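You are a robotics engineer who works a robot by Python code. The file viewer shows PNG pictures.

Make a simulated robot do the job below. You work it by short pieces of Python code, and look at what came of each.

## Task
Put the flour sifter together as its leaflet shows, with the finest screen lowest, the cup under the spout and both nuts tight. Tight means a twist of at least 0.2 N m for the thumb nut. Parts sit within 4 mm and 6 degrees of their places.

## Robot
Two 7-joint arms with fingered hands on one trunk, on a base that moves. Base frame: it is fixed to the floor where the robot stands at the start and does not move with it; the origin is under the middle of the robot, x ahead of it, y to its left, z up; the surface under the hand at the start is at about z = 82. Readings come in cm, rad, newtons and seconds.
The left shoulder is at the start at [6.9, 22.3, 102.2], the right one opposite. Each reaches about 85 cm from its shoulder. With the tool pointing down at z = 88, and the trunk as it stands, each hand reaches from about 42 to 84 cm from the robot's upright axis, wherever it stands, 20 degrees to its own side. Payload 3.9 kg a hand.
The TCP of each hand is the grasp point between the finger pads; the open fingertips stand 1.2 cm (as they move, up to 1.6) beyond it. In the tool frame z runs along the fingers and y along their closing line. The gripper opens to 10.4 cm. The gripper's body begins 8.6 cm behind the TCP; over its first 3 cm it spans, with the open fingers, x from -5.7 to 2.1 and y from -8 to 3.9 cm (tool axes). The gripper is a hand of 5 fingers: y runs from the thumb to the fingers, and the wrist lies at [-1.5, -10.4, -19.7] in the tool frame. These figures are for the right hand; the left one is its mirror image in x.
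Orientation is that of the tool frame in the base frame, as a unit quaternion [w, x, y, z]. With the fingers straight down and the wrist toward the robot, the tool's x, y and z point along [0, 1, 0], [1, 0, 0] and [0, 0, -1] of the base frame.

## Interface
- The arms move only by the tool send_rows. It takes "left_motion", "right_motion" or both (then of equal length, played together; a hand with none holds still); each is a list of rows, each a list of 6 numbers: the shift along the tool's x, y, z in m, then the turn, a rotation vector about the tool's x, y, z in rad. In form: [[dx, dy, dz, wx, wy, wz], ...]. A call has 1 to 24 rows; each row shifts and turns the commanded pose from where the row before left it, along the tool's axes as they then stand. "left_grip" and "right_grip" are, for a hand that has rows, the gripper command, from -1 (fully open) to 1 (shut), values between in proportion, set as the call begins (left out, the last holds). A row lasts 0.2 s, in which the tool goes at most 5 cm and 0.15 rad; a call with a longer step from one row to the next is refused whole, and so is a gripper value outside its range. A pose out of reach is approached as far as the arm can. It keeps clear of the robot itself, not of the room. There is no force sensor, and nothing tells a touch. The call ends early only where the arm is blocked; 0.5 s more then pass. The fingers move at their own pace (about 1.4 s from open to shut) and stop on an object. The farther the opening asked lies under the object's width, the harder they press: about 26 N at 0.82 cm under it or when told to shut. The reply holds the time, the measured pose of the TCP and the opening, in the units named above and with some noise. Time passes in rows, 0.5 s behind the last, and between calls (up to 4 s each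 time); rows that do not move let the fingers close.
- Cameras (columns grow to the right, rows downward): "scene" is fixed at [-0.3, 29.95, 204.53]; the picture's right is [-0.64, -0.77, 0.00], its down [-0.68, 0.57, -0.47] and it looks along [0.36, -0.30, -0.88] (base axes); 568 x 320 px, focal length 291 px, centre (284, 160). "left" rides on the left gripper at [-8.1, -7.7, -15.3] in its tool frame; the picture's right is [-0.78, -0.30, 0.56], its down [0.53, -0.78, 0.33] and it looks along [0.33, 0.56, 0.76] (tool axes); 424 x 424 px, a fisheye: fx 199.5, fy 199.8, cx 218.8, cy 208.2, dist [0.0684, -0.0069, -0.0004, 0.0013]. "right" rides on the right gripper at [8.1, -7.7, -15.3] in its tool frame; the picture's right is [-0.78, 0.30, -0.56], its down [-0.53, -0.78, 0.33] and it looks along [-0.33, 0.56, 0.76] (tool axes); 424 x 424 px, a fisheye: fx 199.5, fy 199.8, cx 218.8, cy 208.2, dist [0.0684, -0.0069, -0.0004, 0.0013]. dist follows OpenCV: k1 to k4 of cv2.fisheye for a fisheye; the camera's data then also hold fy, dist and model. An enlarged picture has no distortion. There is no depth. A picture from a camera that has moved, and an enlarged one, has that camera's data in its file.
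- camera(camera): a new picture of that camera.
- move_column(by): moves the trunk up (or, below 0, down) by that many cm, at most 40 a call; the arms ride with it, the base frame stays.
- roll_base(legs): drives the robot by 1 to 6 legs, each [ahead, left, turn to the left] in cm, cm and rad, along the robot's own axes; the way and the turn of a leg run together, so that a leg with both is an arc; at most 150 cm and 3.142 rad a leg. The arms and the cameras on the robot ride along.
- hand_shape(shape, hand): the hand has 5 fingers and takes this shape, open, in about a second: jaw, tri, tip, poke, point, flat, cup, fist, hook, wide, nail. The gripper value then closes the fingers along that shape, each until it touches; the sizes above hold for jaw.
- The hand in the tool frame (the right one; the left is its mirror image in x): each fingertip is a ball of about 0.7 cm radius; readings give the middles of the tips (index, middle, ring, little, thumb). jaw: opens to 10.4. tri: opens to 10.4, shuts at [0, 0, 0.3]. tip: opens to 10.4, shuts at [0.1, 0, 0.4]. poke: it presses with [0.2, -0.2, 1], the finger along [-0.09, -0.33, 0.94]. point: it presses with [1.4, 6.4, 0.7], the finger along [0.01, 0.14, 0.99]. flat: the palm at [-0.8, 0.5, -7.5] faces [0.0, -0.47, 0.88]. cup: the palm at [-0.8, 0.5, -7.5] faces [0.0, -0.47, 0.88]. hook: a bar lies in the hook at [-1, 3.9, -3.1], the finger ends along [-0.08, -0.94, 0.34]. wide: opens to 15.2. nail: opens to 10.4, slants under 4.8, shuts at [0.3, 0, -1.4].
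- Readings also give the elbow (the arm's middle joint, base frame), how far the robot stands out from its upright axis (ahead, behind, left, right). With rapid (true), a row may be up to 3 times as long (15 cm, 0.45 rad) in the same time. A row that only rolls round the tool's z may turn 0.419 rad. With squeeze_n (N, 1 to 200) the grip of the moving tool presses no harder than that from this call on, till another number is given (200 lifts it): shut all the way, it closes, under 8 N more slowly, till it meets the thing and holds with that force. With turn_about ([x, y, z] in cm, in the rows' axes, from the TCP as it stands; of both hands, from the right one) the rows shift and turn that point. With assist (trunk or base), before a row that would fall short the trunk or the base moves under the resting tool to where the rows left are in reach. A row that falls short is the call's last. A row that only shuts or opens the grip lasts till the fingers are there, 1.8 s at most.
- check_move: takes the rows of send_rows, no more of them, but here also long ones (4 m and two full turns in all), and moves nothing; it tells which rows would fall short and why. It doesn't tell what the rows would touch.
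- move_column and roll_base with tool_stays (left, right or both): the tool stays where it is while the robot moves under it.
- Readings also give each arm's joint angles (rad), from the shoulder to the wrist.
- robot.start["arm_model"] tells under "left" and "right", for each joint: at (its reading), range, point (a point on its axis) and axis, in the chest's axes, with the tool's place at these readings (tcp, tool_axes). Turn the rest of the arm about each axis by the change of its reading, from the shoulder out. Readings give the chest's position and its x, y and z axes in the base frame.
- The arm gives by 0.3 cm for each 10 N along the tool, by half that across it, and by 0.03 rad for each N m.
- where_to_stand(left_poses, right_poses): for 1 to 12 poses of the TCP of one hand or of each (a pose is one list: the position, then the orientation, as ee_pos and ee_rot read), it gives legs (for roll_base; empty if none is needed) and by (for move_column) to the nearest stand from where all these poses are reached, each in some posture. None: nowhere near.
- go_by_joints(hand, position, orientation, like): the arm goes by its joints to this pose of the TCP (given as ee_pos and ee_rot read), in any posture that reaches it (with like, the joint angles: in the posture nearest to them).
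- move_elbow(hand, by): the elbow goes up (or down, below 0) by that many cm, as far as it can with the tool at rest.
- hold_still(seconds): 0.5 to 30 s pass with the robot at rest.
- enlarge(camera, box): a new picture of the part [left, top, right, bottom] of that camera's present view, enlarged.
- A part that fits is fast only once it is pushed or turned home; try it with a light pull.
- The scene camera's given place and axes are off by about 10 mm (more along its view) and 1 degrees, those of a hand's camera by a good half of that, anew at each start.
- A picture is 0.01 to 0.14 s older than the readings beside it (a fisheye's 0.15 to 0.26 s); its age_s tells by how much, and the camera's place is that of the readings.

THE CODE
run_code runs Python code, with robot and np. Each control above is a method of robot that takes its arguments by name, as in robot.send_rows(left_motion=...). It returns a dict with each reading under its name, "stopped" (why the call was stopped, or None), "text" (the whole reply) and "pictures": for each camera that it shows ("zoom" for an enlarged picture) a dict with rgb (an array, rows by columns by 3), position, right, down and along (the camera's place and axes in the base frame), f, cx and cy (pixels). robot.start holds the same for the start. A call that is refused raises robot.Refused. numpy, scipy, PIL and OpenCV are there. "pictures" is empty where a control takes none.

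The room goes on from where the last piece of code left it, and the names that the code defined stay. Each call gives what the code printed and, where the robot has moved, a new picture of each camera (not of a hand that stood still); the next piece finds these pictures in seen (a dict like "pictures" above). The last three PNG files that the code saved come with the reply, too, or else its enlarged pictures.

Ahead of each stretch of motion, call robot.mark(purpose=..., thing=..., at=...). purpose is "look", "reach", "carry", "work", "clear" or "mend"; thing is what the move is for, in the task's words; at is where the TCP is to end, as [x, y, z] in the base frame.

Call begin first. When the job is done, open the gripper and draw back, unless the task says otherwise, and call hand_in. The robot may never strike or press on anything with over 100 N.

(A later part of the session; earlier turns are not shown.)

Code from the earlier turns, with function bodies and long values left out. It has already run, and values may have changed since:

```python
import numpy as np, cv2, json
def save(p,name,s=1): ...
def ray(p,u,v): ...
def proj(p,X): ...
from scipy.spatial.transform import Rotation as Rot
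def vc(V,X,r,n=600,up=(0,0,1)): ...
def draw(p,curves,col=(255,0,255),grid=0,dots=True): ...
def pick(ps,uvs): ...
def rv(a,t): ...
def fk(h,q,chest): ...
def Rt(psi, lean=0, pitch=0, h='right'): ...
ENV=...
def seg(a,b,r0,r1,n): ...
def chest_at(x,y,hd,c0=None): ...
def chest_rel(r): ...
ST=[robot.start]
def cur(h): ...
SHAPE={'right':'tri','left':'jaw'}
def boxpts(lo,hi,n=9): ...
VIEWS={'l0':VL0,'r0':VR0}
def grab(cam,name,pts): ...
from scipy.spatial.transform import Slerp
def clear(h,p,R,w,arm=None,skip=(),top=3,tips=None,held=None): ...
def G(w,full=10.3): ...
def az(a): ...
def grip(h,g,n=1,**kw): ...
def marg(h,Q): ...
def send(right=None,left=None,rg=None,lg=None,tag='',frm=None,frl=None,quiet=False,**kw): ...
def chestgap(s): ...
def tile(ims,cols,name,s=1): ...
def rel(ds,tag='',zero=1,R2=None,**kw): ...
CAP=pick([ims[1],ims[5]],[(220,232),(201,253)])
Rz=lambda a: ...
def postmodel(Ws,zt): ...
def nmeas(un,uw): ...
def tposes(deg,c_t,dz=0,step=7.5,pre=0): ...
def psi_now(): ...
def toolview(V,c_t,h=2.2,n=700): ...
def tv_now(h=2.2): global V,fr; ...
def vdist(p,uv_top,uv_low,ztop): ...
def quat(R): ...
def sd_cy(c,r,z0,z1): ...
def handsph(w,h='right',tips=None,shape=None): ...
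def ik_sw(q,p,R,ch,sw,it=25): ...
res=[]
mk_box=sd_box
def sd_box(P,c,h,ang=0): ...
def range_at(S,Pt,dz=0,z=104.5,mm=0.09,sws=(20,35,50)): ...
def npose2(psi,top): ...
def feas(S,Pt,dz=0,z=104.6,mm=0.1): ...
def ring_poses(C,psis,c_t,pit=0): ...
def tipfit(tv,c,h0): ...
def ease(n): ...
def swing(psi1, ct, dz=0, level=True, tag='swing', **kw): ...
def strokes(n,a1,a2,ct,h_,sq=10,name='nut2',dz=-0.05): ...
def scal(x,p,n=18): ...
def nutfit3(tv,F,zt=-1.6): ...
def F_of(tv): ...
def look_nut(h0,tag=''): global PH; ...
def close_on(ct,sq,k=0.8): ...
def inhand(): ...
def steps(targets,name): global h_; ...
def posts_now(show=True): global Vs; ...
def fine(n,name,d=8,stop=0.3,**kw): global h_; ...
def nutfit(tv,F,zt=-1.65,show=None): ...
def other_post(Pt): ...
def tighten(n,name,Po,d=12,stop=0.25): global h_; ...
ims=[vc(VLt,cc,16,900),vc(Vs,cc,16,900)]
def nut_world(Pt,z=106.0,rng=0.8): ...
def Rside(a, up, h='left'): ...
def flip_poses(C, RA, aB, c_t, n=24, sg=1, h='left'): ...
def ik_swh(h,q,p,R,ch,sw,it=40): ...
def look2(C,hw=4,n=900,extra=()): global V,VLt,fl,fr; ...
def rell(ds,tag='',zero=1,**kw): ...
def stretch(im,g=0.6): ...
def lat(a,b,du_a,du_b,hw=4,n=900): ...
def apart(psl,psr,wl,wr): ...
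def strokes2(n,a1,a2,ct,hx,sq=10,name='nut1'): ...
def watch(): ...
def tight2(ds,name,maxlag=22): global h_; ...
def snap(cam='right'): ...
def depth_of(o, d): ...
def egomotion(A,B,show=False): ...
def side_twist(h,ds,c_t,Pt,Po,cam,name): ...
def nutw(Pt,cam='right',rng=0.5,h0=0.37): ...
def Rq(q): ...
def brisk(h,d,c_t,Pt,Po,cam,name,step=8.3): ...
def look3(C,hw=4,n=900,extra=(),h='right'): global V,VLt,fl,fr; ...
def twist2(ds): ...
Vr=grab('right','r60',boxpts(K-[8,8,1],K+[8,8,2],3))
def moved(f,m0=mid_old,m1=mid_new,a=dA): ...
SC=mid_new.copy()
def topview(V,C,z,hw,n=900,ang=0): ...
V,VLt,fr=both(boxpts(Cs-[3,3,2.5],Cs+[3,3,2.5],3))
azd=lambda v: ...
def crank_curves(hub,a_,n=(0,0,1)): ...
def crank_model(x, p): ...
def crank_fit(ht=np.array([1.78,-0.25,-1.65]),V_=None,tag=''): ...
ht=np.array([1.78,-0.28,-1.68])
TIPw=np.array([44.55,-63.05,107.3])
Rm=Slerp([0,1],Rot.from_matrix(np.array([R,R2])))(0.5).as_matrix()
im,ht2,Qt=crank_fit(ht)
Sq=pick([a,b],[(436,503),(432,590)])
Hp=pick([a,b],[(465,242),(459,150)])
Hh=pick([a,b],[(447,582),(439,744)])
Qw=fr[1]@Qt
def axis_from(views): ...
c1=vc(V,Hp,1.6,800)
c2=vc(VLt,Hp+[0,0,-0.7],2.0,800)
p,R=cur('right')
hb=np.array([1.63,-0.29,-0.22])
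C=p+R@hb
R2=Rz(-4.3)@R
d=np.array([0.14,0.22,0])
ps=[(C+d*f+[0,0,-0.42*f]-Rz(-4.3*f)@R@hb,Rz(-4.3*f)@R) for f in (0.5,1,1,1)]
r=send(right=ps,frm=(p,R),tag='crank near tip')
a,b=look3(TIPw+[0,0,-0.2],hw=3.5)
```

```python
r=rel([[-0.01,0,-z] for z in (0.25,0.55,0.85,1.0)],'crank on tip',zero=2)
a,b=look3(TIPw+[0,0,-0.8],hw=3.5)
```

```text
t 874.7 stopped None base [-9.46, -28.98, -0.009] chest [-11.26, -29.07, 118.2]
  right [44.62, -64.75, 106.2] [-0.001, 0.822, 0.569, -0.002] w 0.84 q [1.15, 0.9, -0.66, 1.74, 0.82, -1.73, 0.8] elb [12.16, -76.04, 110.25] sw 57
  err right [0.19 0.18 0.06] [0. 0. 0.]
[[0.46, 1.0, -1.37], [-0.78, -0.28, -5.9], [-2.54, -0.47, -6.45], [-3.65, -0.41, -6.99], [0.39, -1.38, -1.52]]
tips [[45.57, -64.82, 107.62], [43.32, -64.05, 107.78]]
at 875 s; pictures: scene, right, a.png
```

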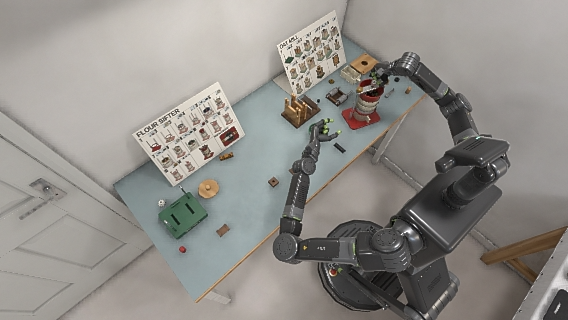

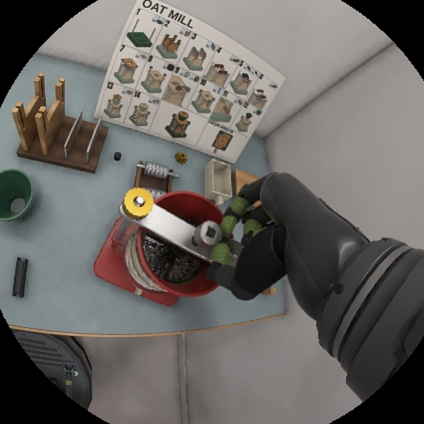

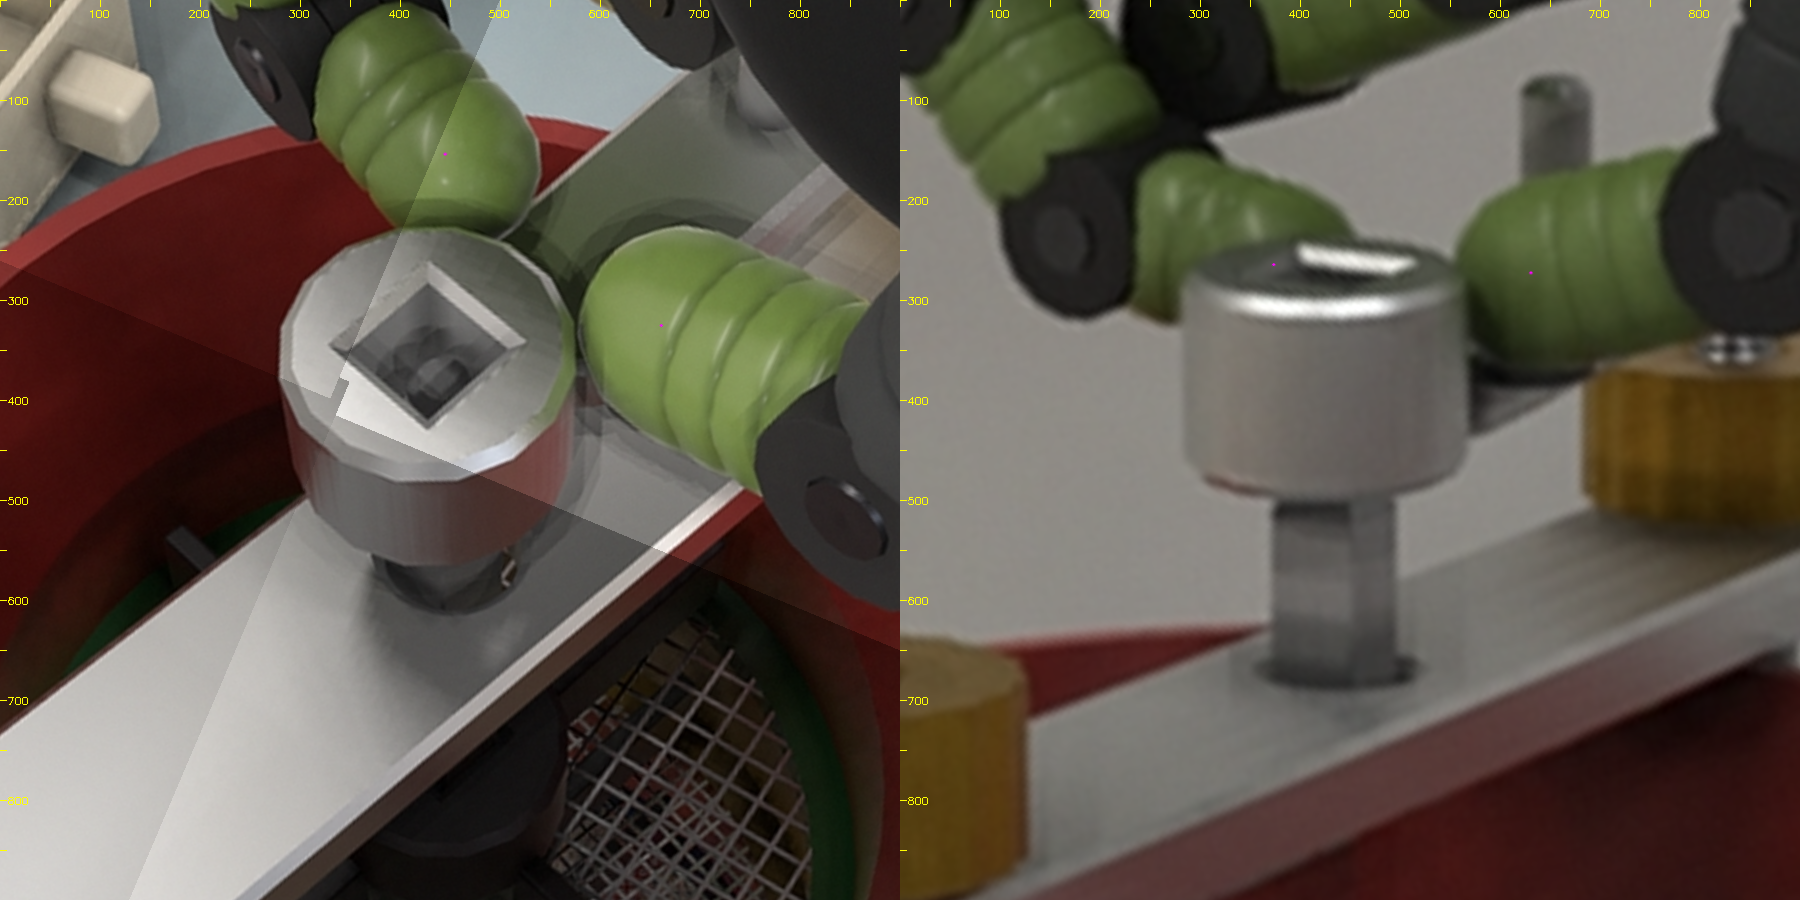

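```python
r=rel([[-0.05,-0.05,-0.2],[-0.07,-0.07,-0.45],[-0.07,-0.07,-0.7],[-0.07,-0.07,-0.9]],'crank on square',zero=2)
a,b=look3(TIPw+[0,0,-1.2],hw=3.5)
```

```text
t 876.0 stopped None base [-9.46, -28.98, -0.009] chest [-11.27, -29.07, 118.2]
  right [44.16, -65.0, 105.33] [-0.001, 0.822, 0.569, -0.002] w 0.84 q [1.13, 0.92, -0.66, 1.75, 0.81, -1.71, 0.8] elb [11.83, -76.45, 109.8] sw 58
  err right [-0.39 -0.18  0.03] [0. 0. 0.]
[[0.46, 1.0, -1.37], [-0.78, -0.28, -5.9], [-2.54, -0.47, -6.45], [-3.65, -0.41, -6.99], [0.39, -1.38, -1.52]]
tips [[45.42, -64.91, 106.75], [43.16, -64.14, 106.91]]
at 876 s; pictures: scene, right, a.png
```

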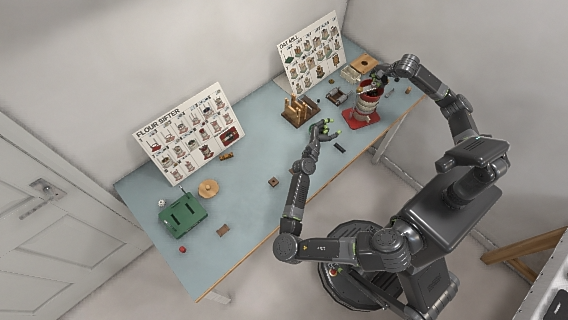

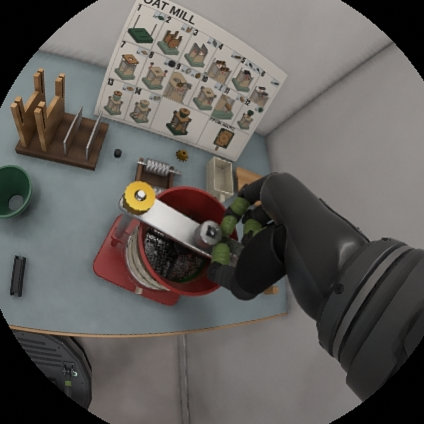

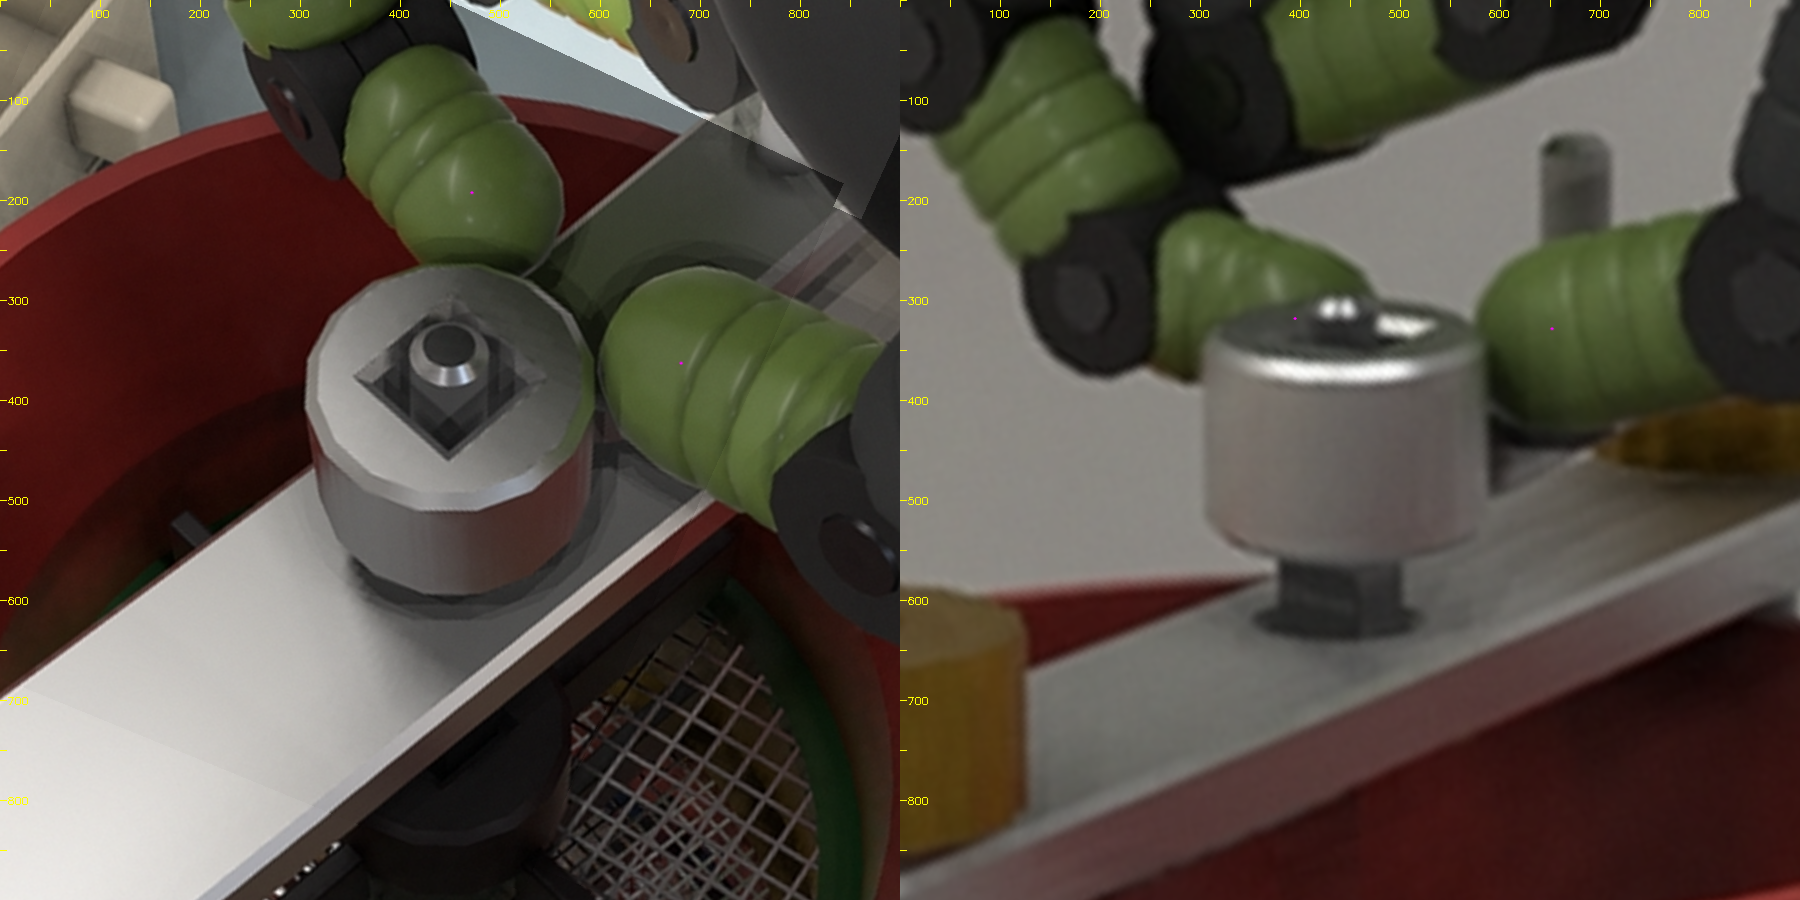

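```python
r=rel([[0.02,0.02,-0.2],[0.03,0.03,-0.45],[0.03,0.03,-0.65],[0.03,0.03,-0.75]],'crank down',zero=2)
a,b=look3(TIPw+[0,0,-1.6],hw=3.5)
```

```text
t 877.3 stopped None base [-9.46, -28.99, -0.009] chest [-11.27, -29.09, 118.13]
  right [44.37, -64.9, 104.5] [-0.002, 0.823, 0.569, -0.001] w 0.84 q [1.11, 0.92, -0.66, 1.75, 0.8, -1.7, 0.82] elb [11.73, -76.44, 109.69] sw 58
  err right [ 0.18  0.07 -0.08] [ 0.16 -0.03 -0.07]
[[0.4, 1.11, -1.39], [-0.78, -0.28, -5.9], [-2.54, -0.47, -6.45], [-3.65, -0.41, -6.99], [0.39, -1.38, -1.52]]
tips [[45.6, -64.94, 105.9], [43.27, -64.07, 106.04]]
at 877 s; pictures: scene, right, a.png
```

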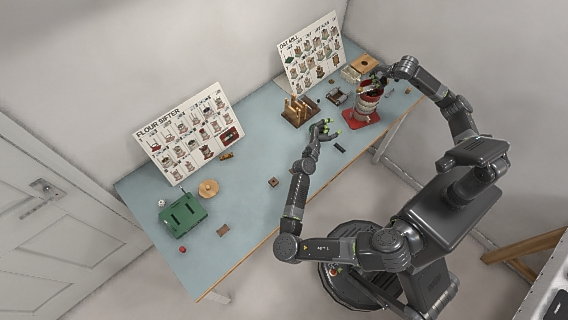

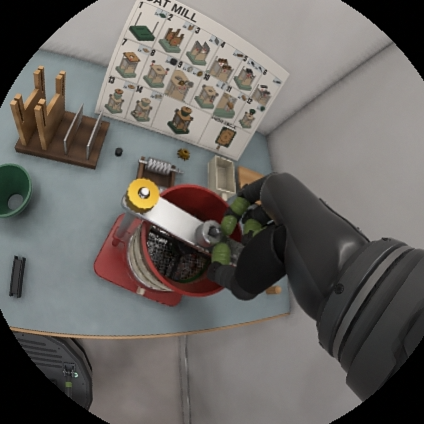

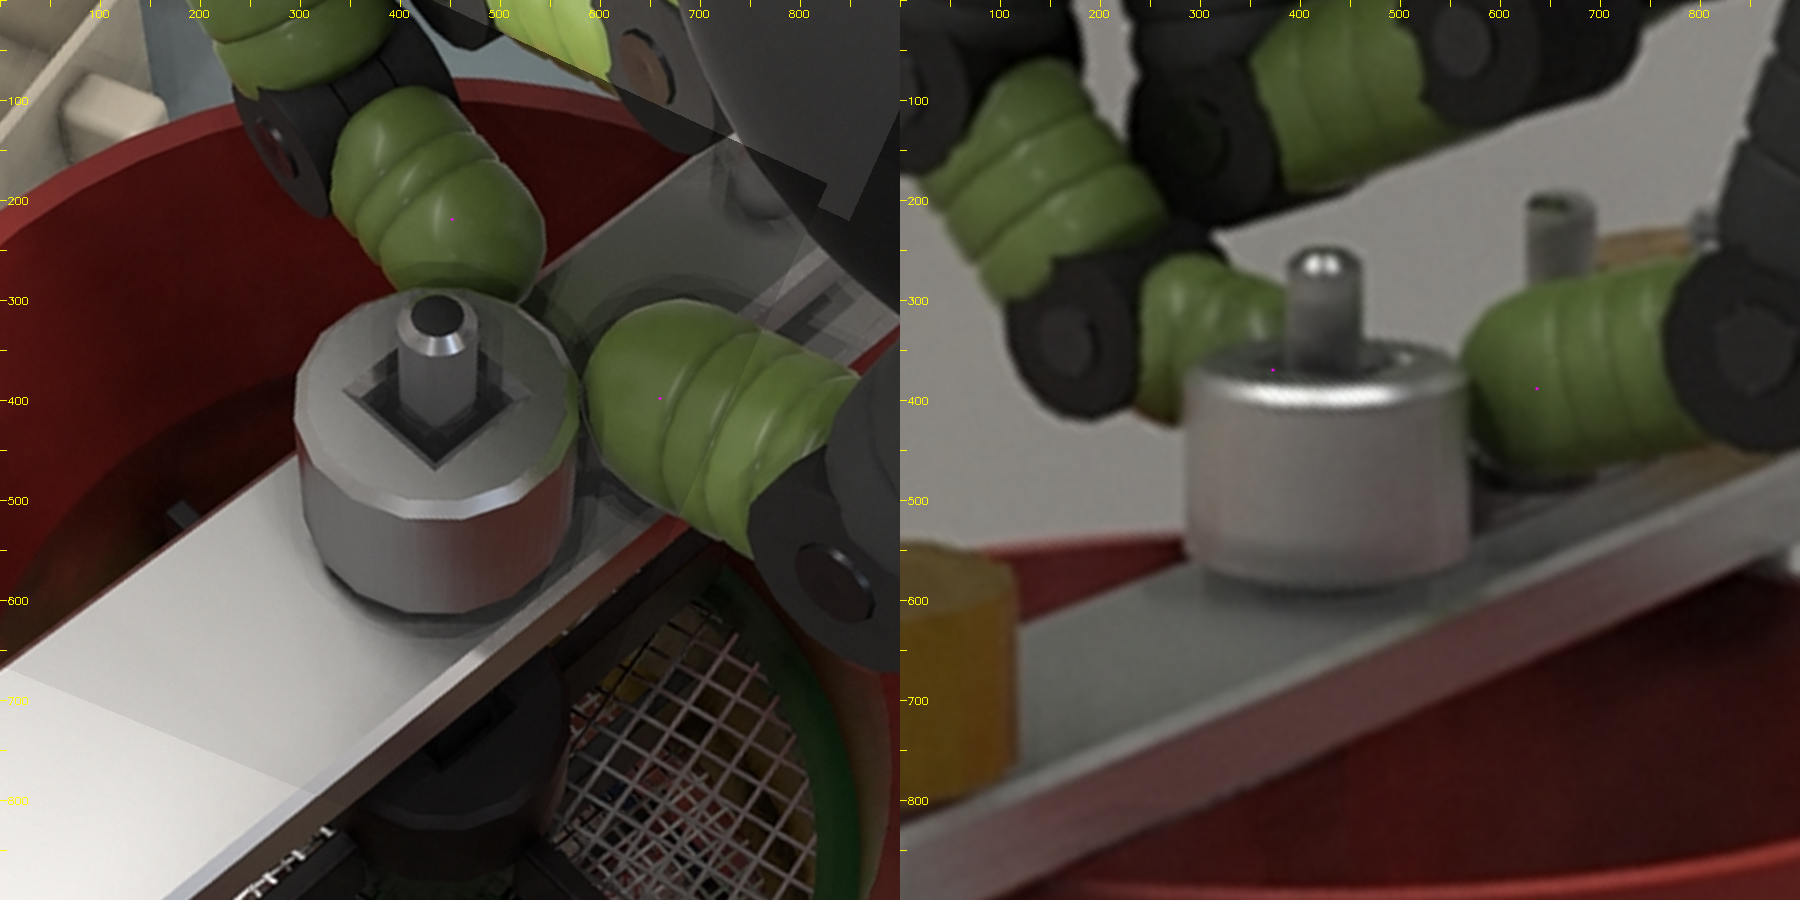

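```python
robot.mark(purpose='clear',thing='crank',at=[44.3,-64.9,110.5])
r=grip('right',G(2.8))
r=rel([[0,0,0.4],[0,0,1.5],[0,0,3.2],[0,0,5],[0,0,6]],'off crank',zero=1)
Cc=np.r_[SC,105.5]+2*az(-107)
a,b=look3(Cc,hw=5)
print([k for k in VIEWS if k[0] in 'lrs' and k[1:].isdigit()][:5])
```

```text
grip t 878.8 None w 2.72 [[0.21, 2.11, -1.39], [-0.85, -0.44, -4.76], [-2.43, -0.72, -5.67], [-3.69, -0.76, -6.21], [0.18, -2.17, -1.56]]
t 880.2 stopped None base [-9.46, -28.98, -0.009] chest [-11.3, -28.94, 118.23]
  right [44.46, -64.79, 110.59] [-0.001, 0.822, 0.569, -0.002] w 2.72 q [1.26, 0.87, -0.65, 1.69, 0.83, -1.82, 0.76] elb [13.79, -75.19, 112.44] sw 54
  err right [ 0.04 -0.04  0.07] [0. 0. 0.]
[[0.21, 2.11, -1.39], [-0.85, -0.44, -4.76], [-2.43, -0.72, -5.67], [-3.62, -0.8, -6.23], [0.18, -2.17, -1.56]]
tips [[46.62, -65.24, 112.02], [42.6, -63.76, 112.2]]
['l0', 'r0', 'r1', 'l1', 's1']
at 880 s; pictures: scene, right, a.png
```

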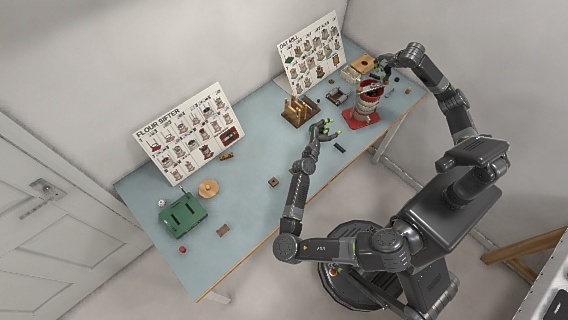

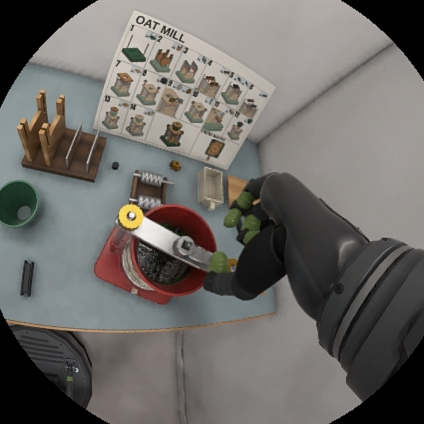

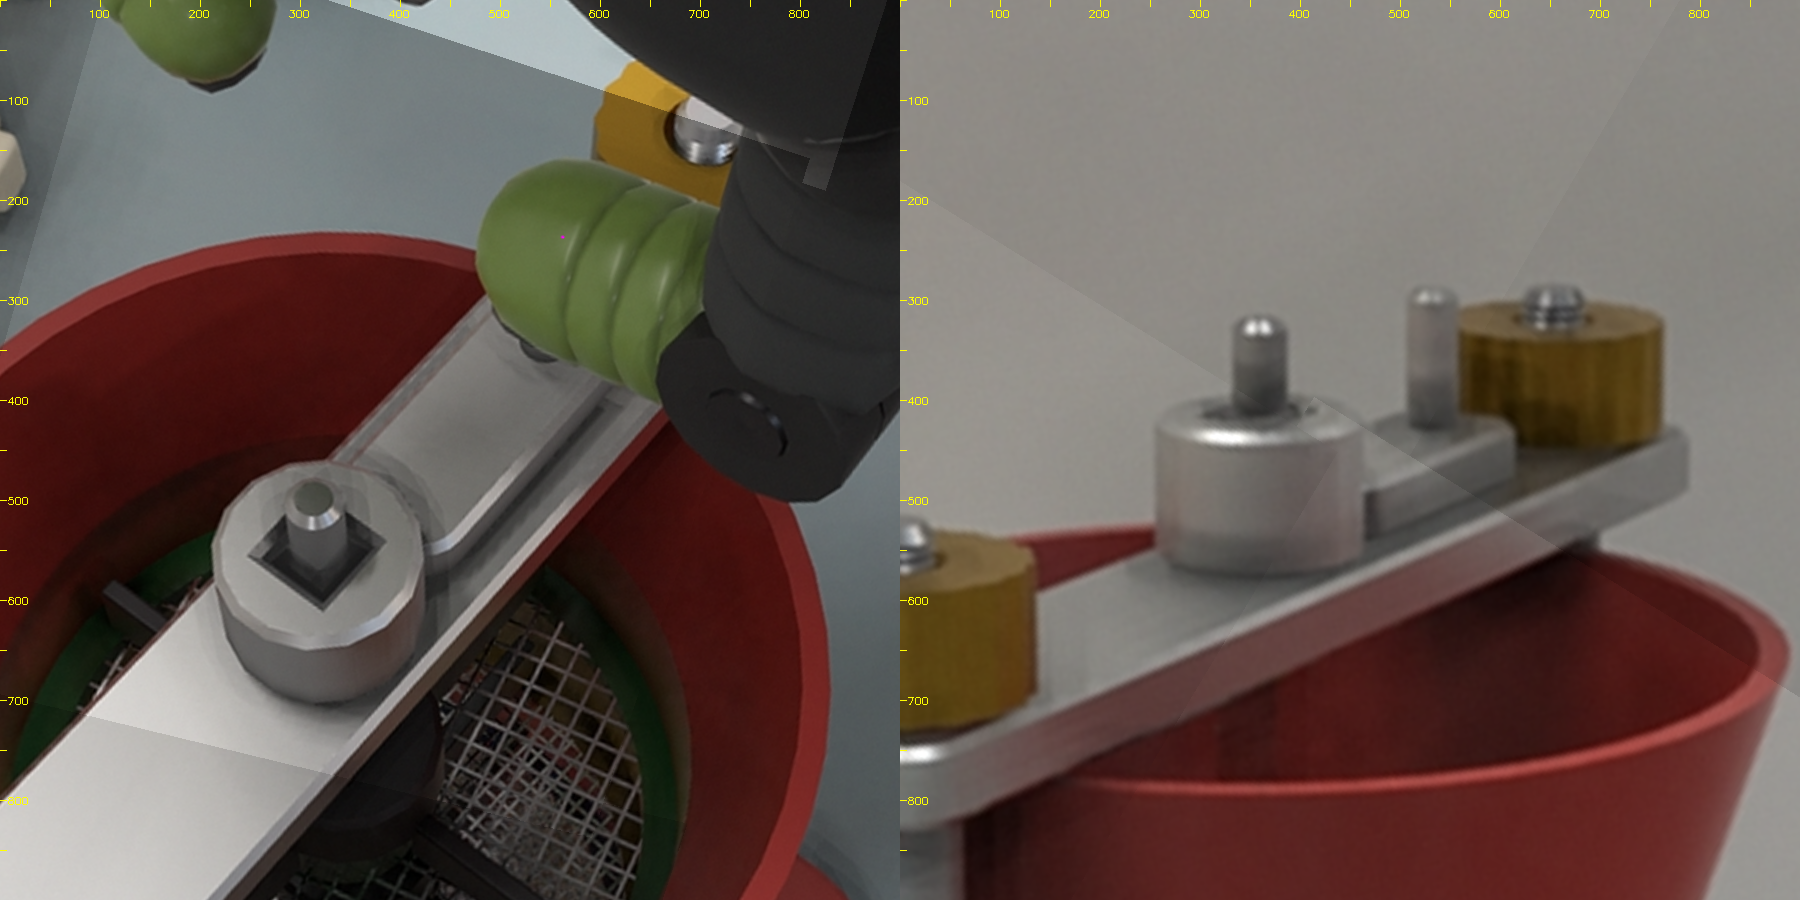

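```python
PIN=np.r_[np.array([44.7,-63.14])+3.95*az(-106.8)[:2],106.8]
ENV['crank']=lambda P,f=sd_cy(np.r_[SC,0],1.1,104.6,106.1),g=sd_box(np.r_[SC+2.85*az(-107)[:2],104.9],(1.9,0.8,0.35),-107),k=sd_cy(PIN,0.3,105,106.8): np.minimum(np.minimum(f(P),g(P)),k(P))
Cc=np.array([64,-53.5,82.5]); Vr=grab('right','r61',boxpts(Cc-[10,10,1],Cc+[10,10,4],4))
KN=np.array([44.3,43.8,83.5]); res=[]
for k,v in VIEWS.items():
    try:
        T=v.tiles(); o_=np.array(T[0]['position']); 
        for t in T:
            uv=proj(t,KN[None])[0]
            if (KN-o_)@np.array(t['along'])>0 and 20<uv[0]<t['rgb'].shape[1]-20 and 20<uv[1]<t['rgb'].shape[0]-20: res.append((round(float(t['f']/np.linalg.norm(KN-o_)),1),k,np.round(o_).tolist())); break
    except Exception as e: pass
res=sorted(res)[::-1]; print(res[:8])
ims=[draw(vc(VIEWS[k],KN,4,600),[],grid=50) for _,k,_ in res[:3]]+[draw(vc(Vr,np.r_[CAP[:2],82.6],2.5,600),[],grid=50),topview(Vr,Cc,82.2,9,600,ang=-90),draw(vc(VIEWS[res[0][1]],KN,14,600),[],grid=50)]
tile(ims,3,'a.png'); print(CAP)
```

```text
Traceback (most recent call last):
  File "code493", line 2, in <module>
    ENV['crank']=lambda P,f=sd_cy(np.r_[SC,0],1.1,104.6,106.1),g=sd_box(np.r_[SC+2.85*az(-107)[:2],104.9],(1.9,0.8,0.35),-107),k=sd_cy(PIN,0.3,105,106.8): np.minimum(np.minimum(f(P),g(P)),k(P))
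                                                                 ~~~~~~^^^^^^^^^^^^^^^^^^^^^^^^^^^^^^^^^^^^^^^^^^^^^^^^^^^^^^^
  File "code364", line 2, in sd_box
    def sd_box(P,c,h,ang=0): return mk_box(c,h,ang)(P)
                                    ~~~~~~~~~~~~~~~^^^
  File "code362", line 4, in f
    q=np.abs((P-np.array(c))@Rb)-np.array(h); return np.linalg.norm(np.maximum(q,0),axis=1)+np.minimum(q.max(1),0)
                                                     ~~~~~~~~~~~~~~^^^^^^^^^^^^^^^^^^^^^^^^
numpy.exceptions.AxisError: axis 1 is out of bounds for array of dimension 1
at 880 s; pictures: none, as the robot has not moved
```

```python
ENV['crank']=lambda P,f=sd_cy(np.r_[SC,0],1.1,104.6,106.1),g=mk_box(np.r_[SC+2.85*az(-107)[:2],104.9],(1.9,0.8,0.35),-107),k=sd_cy(PIN,0.3,105,106.8): np.minimum(np.minimum(f(P),g(P)),k(P))
Cc=np.array([64,-53.5,82.5]); Vr=grab('right','r61',boxpts(Cc-[10,10,1],Cc+[10,10,4],4))
KN=np.array([44.3,43.8,83.5]); res=[]
for k,v in VIEWS.items():
    try:
        T=v.tiles(); o_=np.array(T[0]['position']); 
        for t in T:
            uv=proj(t,KN[None])[0]
            if (KN-o_)@np.array(t['along'])>0 and 20<uv[0]<t['rgb'].shape[1]-20 and 20<uv[1]<t['rgb'].shape[0]-20: res.append((round(float(t['f']/np.linalg.norm(KN-o_)),1),k,np.round(o_).tolist())); break
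    except Exception as e: pass
res=sorted(res)[::-1]; print(res[:8])
ims=[draw(vc(VIEWS[k],KN,4,600),[],grid=50) for _,k,_ in res[:3]]+[draw(vc(Vr,np.r_[CAP[:2],82.6],2.5,600),[],grid=50),topview(Vr,Cc,82.2,9,600,ang=-90),draw(vc(VIEWS[res[0][1]],KN,14,600),[],grid=50)]
tile(ims,3,'a.png'); print(CAP)
```

```text
[(40.3, 'r39', [28.0, 33.0, 101.0]), (17.8, 'l10', [24.0, 56.0, 128.0]), (15.2, 'r43', [32.0, 14.0, 108.0]), (13.4, 's41', [0.0, 30.0, 205.0]), (13.4, 's3', [0.0, 30.0, 205.0]), (13.4, 's1', [0.0, 30.0, 205.0]), (12.6, 'l0', [42.0, -14.0, 126.0]), (11.6, 'l23', [3.0, 78.0, 140.0])]
[ 65.98173844 -52.9905823   84.06997505]
at 880 s; pictures: a.png
```

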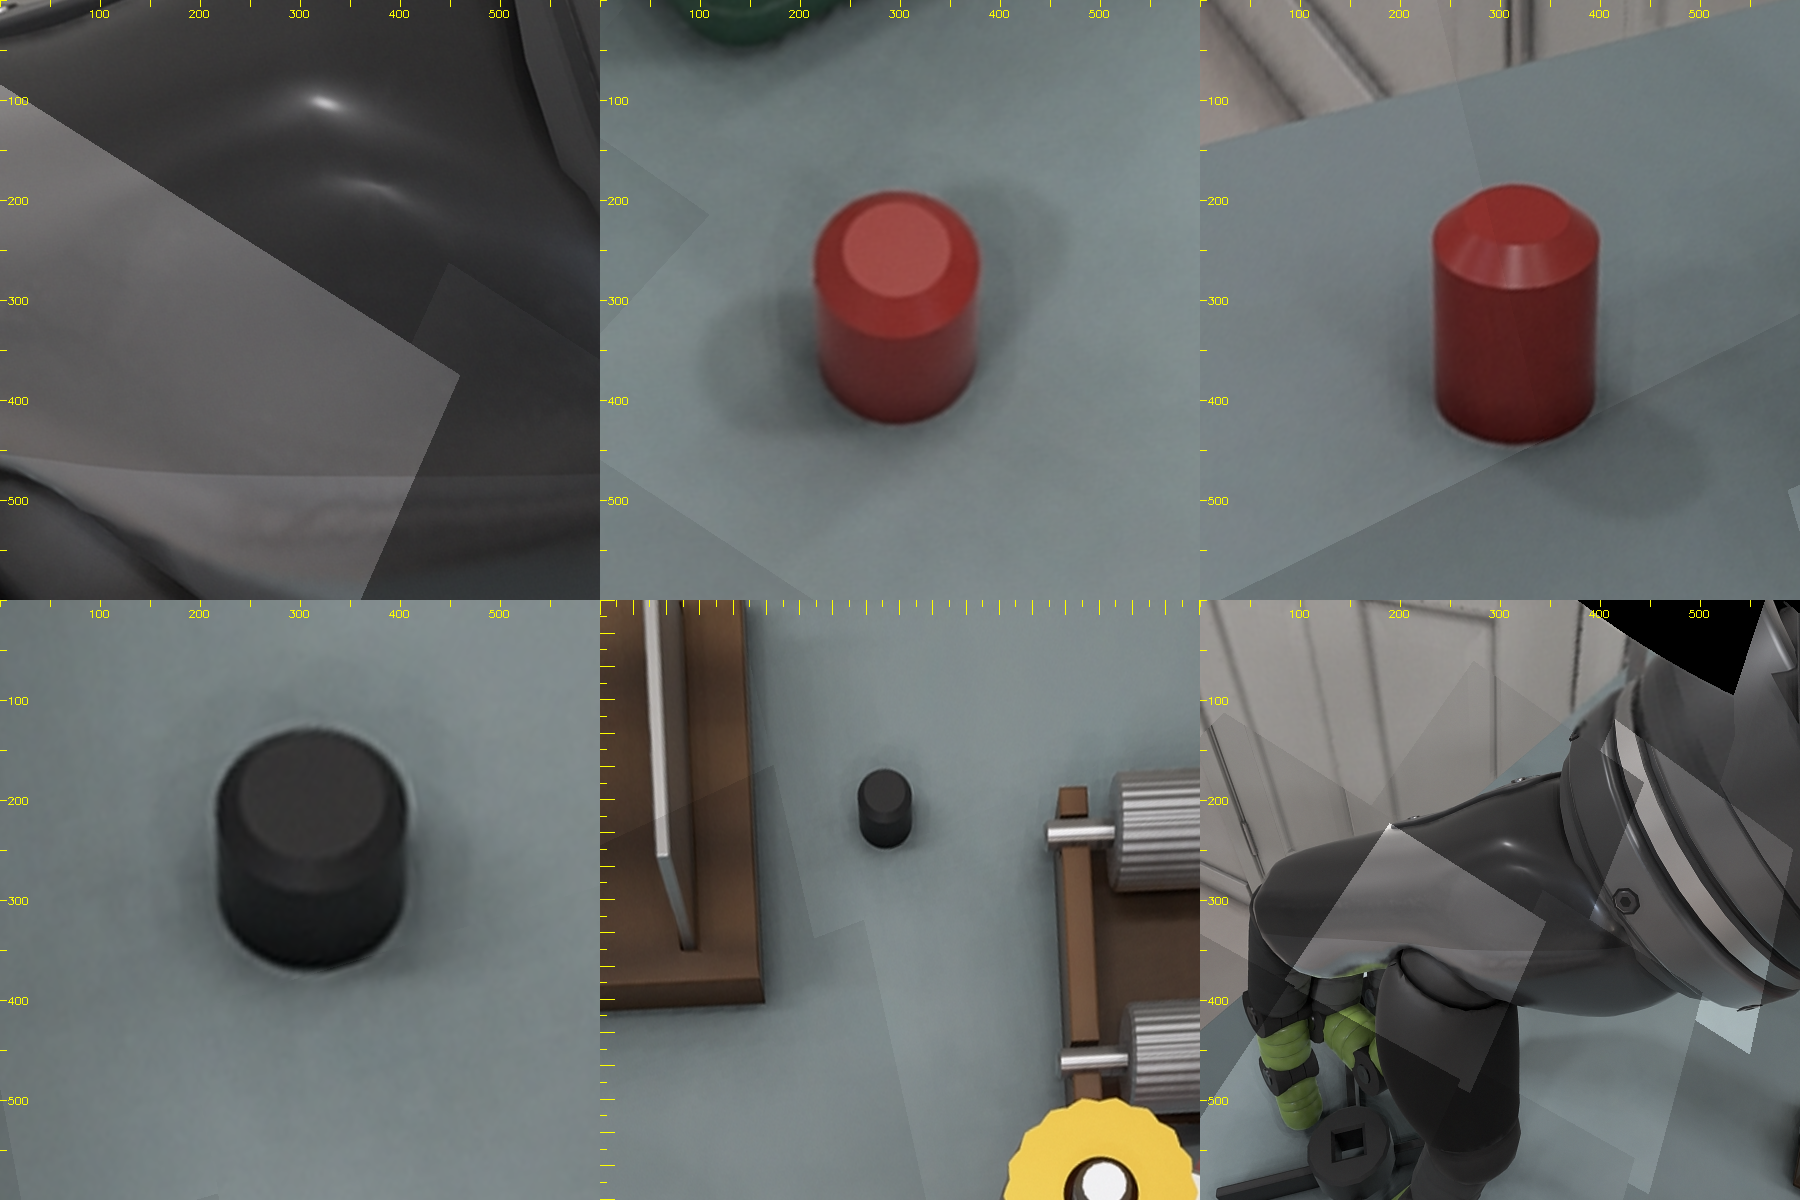

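```python
CAPb=np.array([66.0,-53.0,81.9]); KNb=np.array([44.3,43.8,81.9]); SHAPE['right']='tip'; cr=chest_rel(ST[0])
qr=np.array(ST[0]['right_joint angles']); ql=np.array(ST[0]['left_joint angles'])
for S in ((-3,-8,-14),(-3,-12,-8),(-2,-15,-5),(-2,-15,0),(0,-18,0)):
    ch_=chest_at(*S,c0=cr); print(S,'gap %.0f'%chestgap(S))
    for psi in (-20,-35,-50):
        P_=CAPb+[0,0,1.05]; R_=Rt(psi); o_=[]
        for sw in (20,40,55):
            q=ik_swh('right',[1.1,0.7,-0.5,1.2,0.7,-1.3,0.5],P_,R_,ch_,sw)
            if q is None or q[3]<0.1: o_.append(None); continue
            o_.append((sw,round(float(marg('right',q[None])),2),round(float(q[3]),2),clear('right',P_,R_,3.0,fk('right',q,ch_)[2],skip=('table','cap'),top=2)))
        print('  cap',psi,o_)
    for psi in (20,45):
        P_=KNb+[0,0,2.2]; R_=Rt(psi); q=ik_swh('left',[1.1,0.7,-0.5,1.5,0.7,-1.3,0.0],P_,R_,ch_,35)
        print('  knob',psi,None if q is None else (np.round(q,1).tolist(),round(float(marg('left',q[None])),2),clear('left',P_,R_,4.0,fk('left',q,ch_)[2],skip=('table','knob'),top=2)))
SHAPE['right']='nail'
```

```text
(-3, -8, -14) gap 13
  cap -20 [None, None, None]
  cap -35 [None, None, None]
  cap -50 [None, None, None]
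  knob 20 ([-0.1, 0.6, 0.7, 1.8, 0.6, -1.4, 0.1], 0.65, [(1.8, 'oatbase', 'index'), (3.5, 'oatp2', 'index')])
  knob 45 ([-0.1, 0.6, 0.6, 1.8, 0.3, -1.5, 0.6], 0.51, [(2.8, 'oatbase', 'index'), (4.8, 'oatp2', 'index')])
(-3, -12, -8) gap 14
  cap -20 [None, None, None]
  cap -35 [None, None, None]
  cap -50 [None, None, None]
  knob 20 ([0.0, 0.7, 0.6, 1.6, 0.6, -1.3, 0.0], 0.7, [(1.8, 'oatbase', 'index'), (3.5, 'oatp2', 'index')])
  knob 45 ([0.1, 0.7, 0.5, 1.6, 0.3, -1.4, 0.6], 0.58, [(2.8, 'oatbase', 'index'), (4.8, 'oatp2', 'index')])
(-2, -15, -5) gap 14
  cap -20 [(20, 0.6, 0.64, [(0.7, 'nutL', 'fore'), (0.9, 'bar', 'fore')]), (40, 0.6, 0.64, [(-0.0, 'nutL', 'fore'), (0.2, 'bar', 'fore')]), (55, 0.6, 0.64, [(-0.6, 'nutL', 'fore'), (-0.3, 'bar', 'fore')])]
  cap -35 [(20, 0.56, 0.59, [(1.1, 'metal', 'thumb'), (1.2, 'rack', 'thumb')]), (40, 0.56, 0.59, [(1.1, 'metal', 'thumb'), (1.2, 'rack', 'thumb')]), (55, 0.56, 0.59, [(1.1, 'metal', 'thumb'), (1.2, 'rack', 'thumb')])]
  cap -50 [(20, 0.37, 0.4, [(0.5, 'metal', 'thumb'), (0.7, 'rack', 'thumb')]), (40, 0.37, 0.4, [(0.5, 'metal', 'thumb'), (0.7, 'rack', 'thumb')]), (55, 0.37, 0.4, [(0.5, 'metal', 'thumb'), (0.7, 'rack', 'thumb')])]
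  knob 20 ([0.1, 0.7, 0.5, 1.5, 0.6, -1.3, -0.0], 0.73, [(1.8, 'oatbase', 'index'), (3.5, 'oatp2', 'index')])
  knob 45 ([0.2, 0.7, 0.4, 1.6, 0.3, -1.4, 0.5], 0.63, [(2.8, 'oatbase', 'index'), (4.8, 'oatp2', 'index')])
(-2, -15, 0) gap 15
  cap -20 [(20, 0.73, 0.83, [(0.8, 'nutL', 'fore'), (0.9, 'bar', 'fore')]), (40, 0.79, 0.83, [(-0.2, 'bar', 'fore'), (-0.2, 'nutL', 'fore')]), (55, 0.79, 0.83, [(-1.0, 'nutL', 'fore'), (-0.8, 'bar', 'fore')])]
  cap -35 [(20, 0.69, 0.8, [(1.1, 'metal', 'thumb'), (1.2, 'rack', 'thumb')]), (40, 0.76, 0.8, [(1.1, 'metal', 'thumb'), (1.2, 'rack', 'thumb')]), (55, 0.76, 0.8, [(1.1, 'metal', 'thumb'), (1.2, 'nutL', 'fore')])]
  cap -50 [(20, 0.64, 0.68, [(0.5, 'metal', 'thumb'), (0.7, 'rack', 'thumb')]), (40, 0.65, 0.68, [(0.5, 'metal', 'thumb'), (0.7, 'rack', 'thumb')]), (55, 0.65, 0.68, [(0.5, 'metal', 'thumb'), (0.7, 'rack', 'thumb')])]
  knob 20 ([0.3, 0.7, 0.3, 1.4, 0.6, -1.3, -0.0], 0.75, [(1.8, 'oatbase', 'index'), (3.5, 'oatp2', 'index')])
  knob 45 ([0.3, 0.7, 0.2, 1.5, 0.3, -1.4, 0.5], 0.65, [(2.8, 'oatbase', 'index'), (4.8, 'oatp2', 'index')])
(0, -18, 0) gap 13
  cap -20 [(20, 0.71, 1.03, [(0.5, 'bar', 'fore'), (0.7, 'nutL', 'fore')]), (40, 0.86, 1.03, [(-0.8, 'bar', 'fore'), (-0.7, 'nutL', 'fore')]), (55, 0.92, 1.03, [(-1.8, 'bar', 'fore'), (-1.7, 'nutL', 'fore')])]
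  cap -35 [(20, 0.67, 1.0, [(1.1, 'metal', 'thumb'), (1.2, 'rack', 'thumb')]), (40, 0.76, 1.0, [(1.1, 'metal', 'thumb'), (1.2, 'nutL', 'fore')]), (55, 0.79, 1.0, [(-0.1, 'nutL', 'fore'), (0.3, 'bar', 'fore')])]
  cap -50 [(20, 0.63, 0.91, [(0.5, 'metal', 'thumb'), (0.7, 'rack', 'thumb')]), (40, 0.65, 0.9, [(0.5, 'metal', 'thumb'), (0.7, 'rack', 'thumb')]), (55, 0.67, 0.9, [(0.5, 'metal', 'thumb'), (0.7, 'rack', 'thumb')])]
  knob 20 ([0.2, 0.8, 0.4, 1.4, 0.7, -1.2, -0.1], 0.76, [(1.8, 'oatbase', 'index'), (3.5, 'oatp2', 'index')])
  knob 45 ([0.3, 0.7, 0.3, 1.5, 0.3, -1.3, 0.4], 0.68, [(2.8, 'oatbase', 'index'), (4.8, 'oatp2', 'index')])
at 880 s; pictures: none, as the robot has not moved
```

```python
SHAPE['right']='tip'; res=[]
def armclear(h,p,R,w,Ps,skip):
    cl=clear(h,p,R,w,Ps,skip=skip,top=12); big=[c for c in cl if c[2] in('fore','upper','elbow','wrist','neck','cam','palm')]; 
    a=np.vstack([seg(Ps[1],Ps[3],6,6,8),seg(Ps[3],Ps[5],5.5,5,10),seg(Ps[5],Ps[5],5.8,5.8,1)]); d=min((float((f(a[:,:3])-a[:,3]).min()),k) for k,f in ENV.items() if k not in skip)
    return cl[0],(round(d[0],1),d[1])
for S in [(x,y,h_) for x in (2,5) for y in (-14,-8,-2) for h_ in (-10,0,10)]:
    if chestgap(S)<5: continue
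    ch_=chest_at(*S,c0=cr)
    for psi,lean in ((-20,0),(-30,0),(-20,12),(-30,12)):
        R_=Rt(psi)@rv([0,1,0],-np.radians(lean)); P_=CAPb+[0,0,0.72]-R_@np.array([0.08,0,0.33]); o_=[]
        for sw in (25,45):
            q=ik_swh('right',[1.1,0.7,-0.5,1.2,0.7,-1.3,0.5],P_,R_,ch_,sw)
            if q is None or q[3]<0.45: break
            c1,c2=armclear('right',P_,R_,3.0,fk('right',q,ch_)[2],('table','cap')); o_.append((c2,c1,round(float(q[3]),2),round(float(marg('right',q[None])),2)))
        if len(o_)==2: res.append((min(o_[0][0][0],o_[1][0][0]),S,round(chestgap(S)),psi,lean,o_[1]))
for x in sorted(res,key=lambda x:-x[0])[:14]: print(x)
print([x for x in sorted(res,key=lambda x:-x[0]) if x[4]==0][:4])
R_=Rt(-20)@rv([0,1,0],-np.radians(12)); print(R_@[-1.5,-10.4,-19.7],Rt(-20)@[-1.5,-10.4,-19.7])
SHAPE['right']='nail'
```

```text
(5.1, (5, -2, -10), 5, -20, 12, ((5.1, 'nutL'), (-0.3, 'wood', 'cam'), 0.7, 0.67))
(4.9, (2, -2, 0), 11, -20, 12, ((4.9, 'nutL'), (-0.3, 'wood', 'cam'), 0.78, 0.75))
(4.6, (2, -8, -10), 8, -30, 12, ((4.6, 'wood'), (-0.3, 'wood', 'cam'), 0.5, 0.47))
(4.6, (2, -8, 0), 11, -30, 12, ((4.6, 'wood'), (-0.3, 'wood', 'cam'), 0.9, 0.8))
(4.6, (2, -2, 0), 11, -30, 12, ((4.6, 'wood'), (-0.3, 'wood', 'cam'), 0.73, 0.69))
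(4.6, (2, -2, 10), 9, -20, 12, ((4.6, 'nutL'), (-0.3, 'wood', 'cam'), 1.03, 0.89))
(4.6, (2, -2, 10), 9, -30, 12, ((4.6, 'wood'), (-0.3, 'wood', 'cam'), 1.0, 0.82))
(4.6, (5, -8, -10), 5, -30, 12, ((4.6, 'wood'), (-0.3, 'wood', 'cam'), 0.83, 0.77))
(4.6, (5, -2, -10), 5, -30, 12, ((4.6, 'wood'), (-0.3, 'wood', 'cam'), 0.64, 0.61))
(4.6, (5, -2, 0), 8, -30, 12, ((4.6, 'wood'), (-0.3, 'wood', 'cam'), 0.97, 0.83))
(4.6, (5, -2, 10), 6, -30, 12, ((4.6, 'wood'), (-0.3, 'wood', 'cam'), 1.18, 0.76))
(4.5, (5, -2, 0), 8, -20, 12, ((4.5, 'nutL'), (-0.3, 'wood', 'cam'), 1.01, 0.9))
(4.4, (2, -8, 10), 10, -30, 12, ((4.4, 'nutL'), (-0.3, 'wood', 'cam'), 1.14, 0.71))
(4.4, (5, -2, 10), 6, -20, 12, ((4.4, 'nutL'), (-0.3, 'wood', 'cam'), 1.21, 0.83))
[(3.1, (5, -2, -10), 5, -30, 0, ((3.1, 'nutL'), (1.4, 'rack', 'thumb'), 0.7, 0.66)), (3.0, (2, -2, 0), 11, -30, 0, ((3.0, 'nutL'), (1.4, 'rack', 'thumb'), 0.78, 0.74)), (2.9, (2, -2, 10), 9, -30, 0, ((2.9, 'nutL'), (1.4, 'rack', 'thumb'), 1.02, 0.92)), (2.8, (5, -2, 0), 8, -30, 0, ((2.8, 'nutL'), (1.4, 'rack', 'thumb'), 1.0, 0.92))]
[-8.8737558   6.02712208 19.58137527] [-10.28583347   2.14747056  19.7       ]
at 880 s; pictures: none, as the robot has not moved
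```

```python
import inspect
print(list(ENV.keys()))
print(cur('right'),cur('left'))
```

```text
['table', 'wallR', 'wallB', 'leaf1', 'leaf2', 'wood', 'rack', 'metal', 'gfun', 'rolls', 'drawer', 'lid', 'wknob', 'crank2', 'bear', 'oatbase', 'oatp1', 'oatp2', 'disc', 'chan', 'plate', 'postL', 'postR', 'sring', 'funnel', 'knob', 'cup', 'shaft', 'sp1', 'ring1', 'gear', 'back', 'hopper', 'bar', 'cap', 'crank', 'chan2', 'bn1', 'bn2', 'nutL', 'nutR']
(array([ 44.46, -64.79, 110.59]), array([[ 3.52113663e-01,  9.35946771e-01, -4.42843564e-03],
       [ 9.35954775e-01, -3.52119666e-01, -6.32347791e-04],
       [-2.15118315e-03, -3.92215719e-03, -9.99989994e-01]])) (array([ 38.44, -31.65, 108.34]), array([[ 0.00546483,  0.97024215, -0.242075  ],
       [-0.00469955, -0.24205102, -0.97025214],
       [-0.99997402,  0.00643991,  0.00323694]]))
at 880 s; pictures: none, as the robot has not moved
```

```python
r=robot.camera(camera='scene')
from PIL import Image
Image.fromarray(r['pictures']['scene']['rgb']).resize((1420,800),Image.LANCZOS).save('s.png')
print(r['text'])
```

```text
taken
at 880 s; pictures: s.png
```

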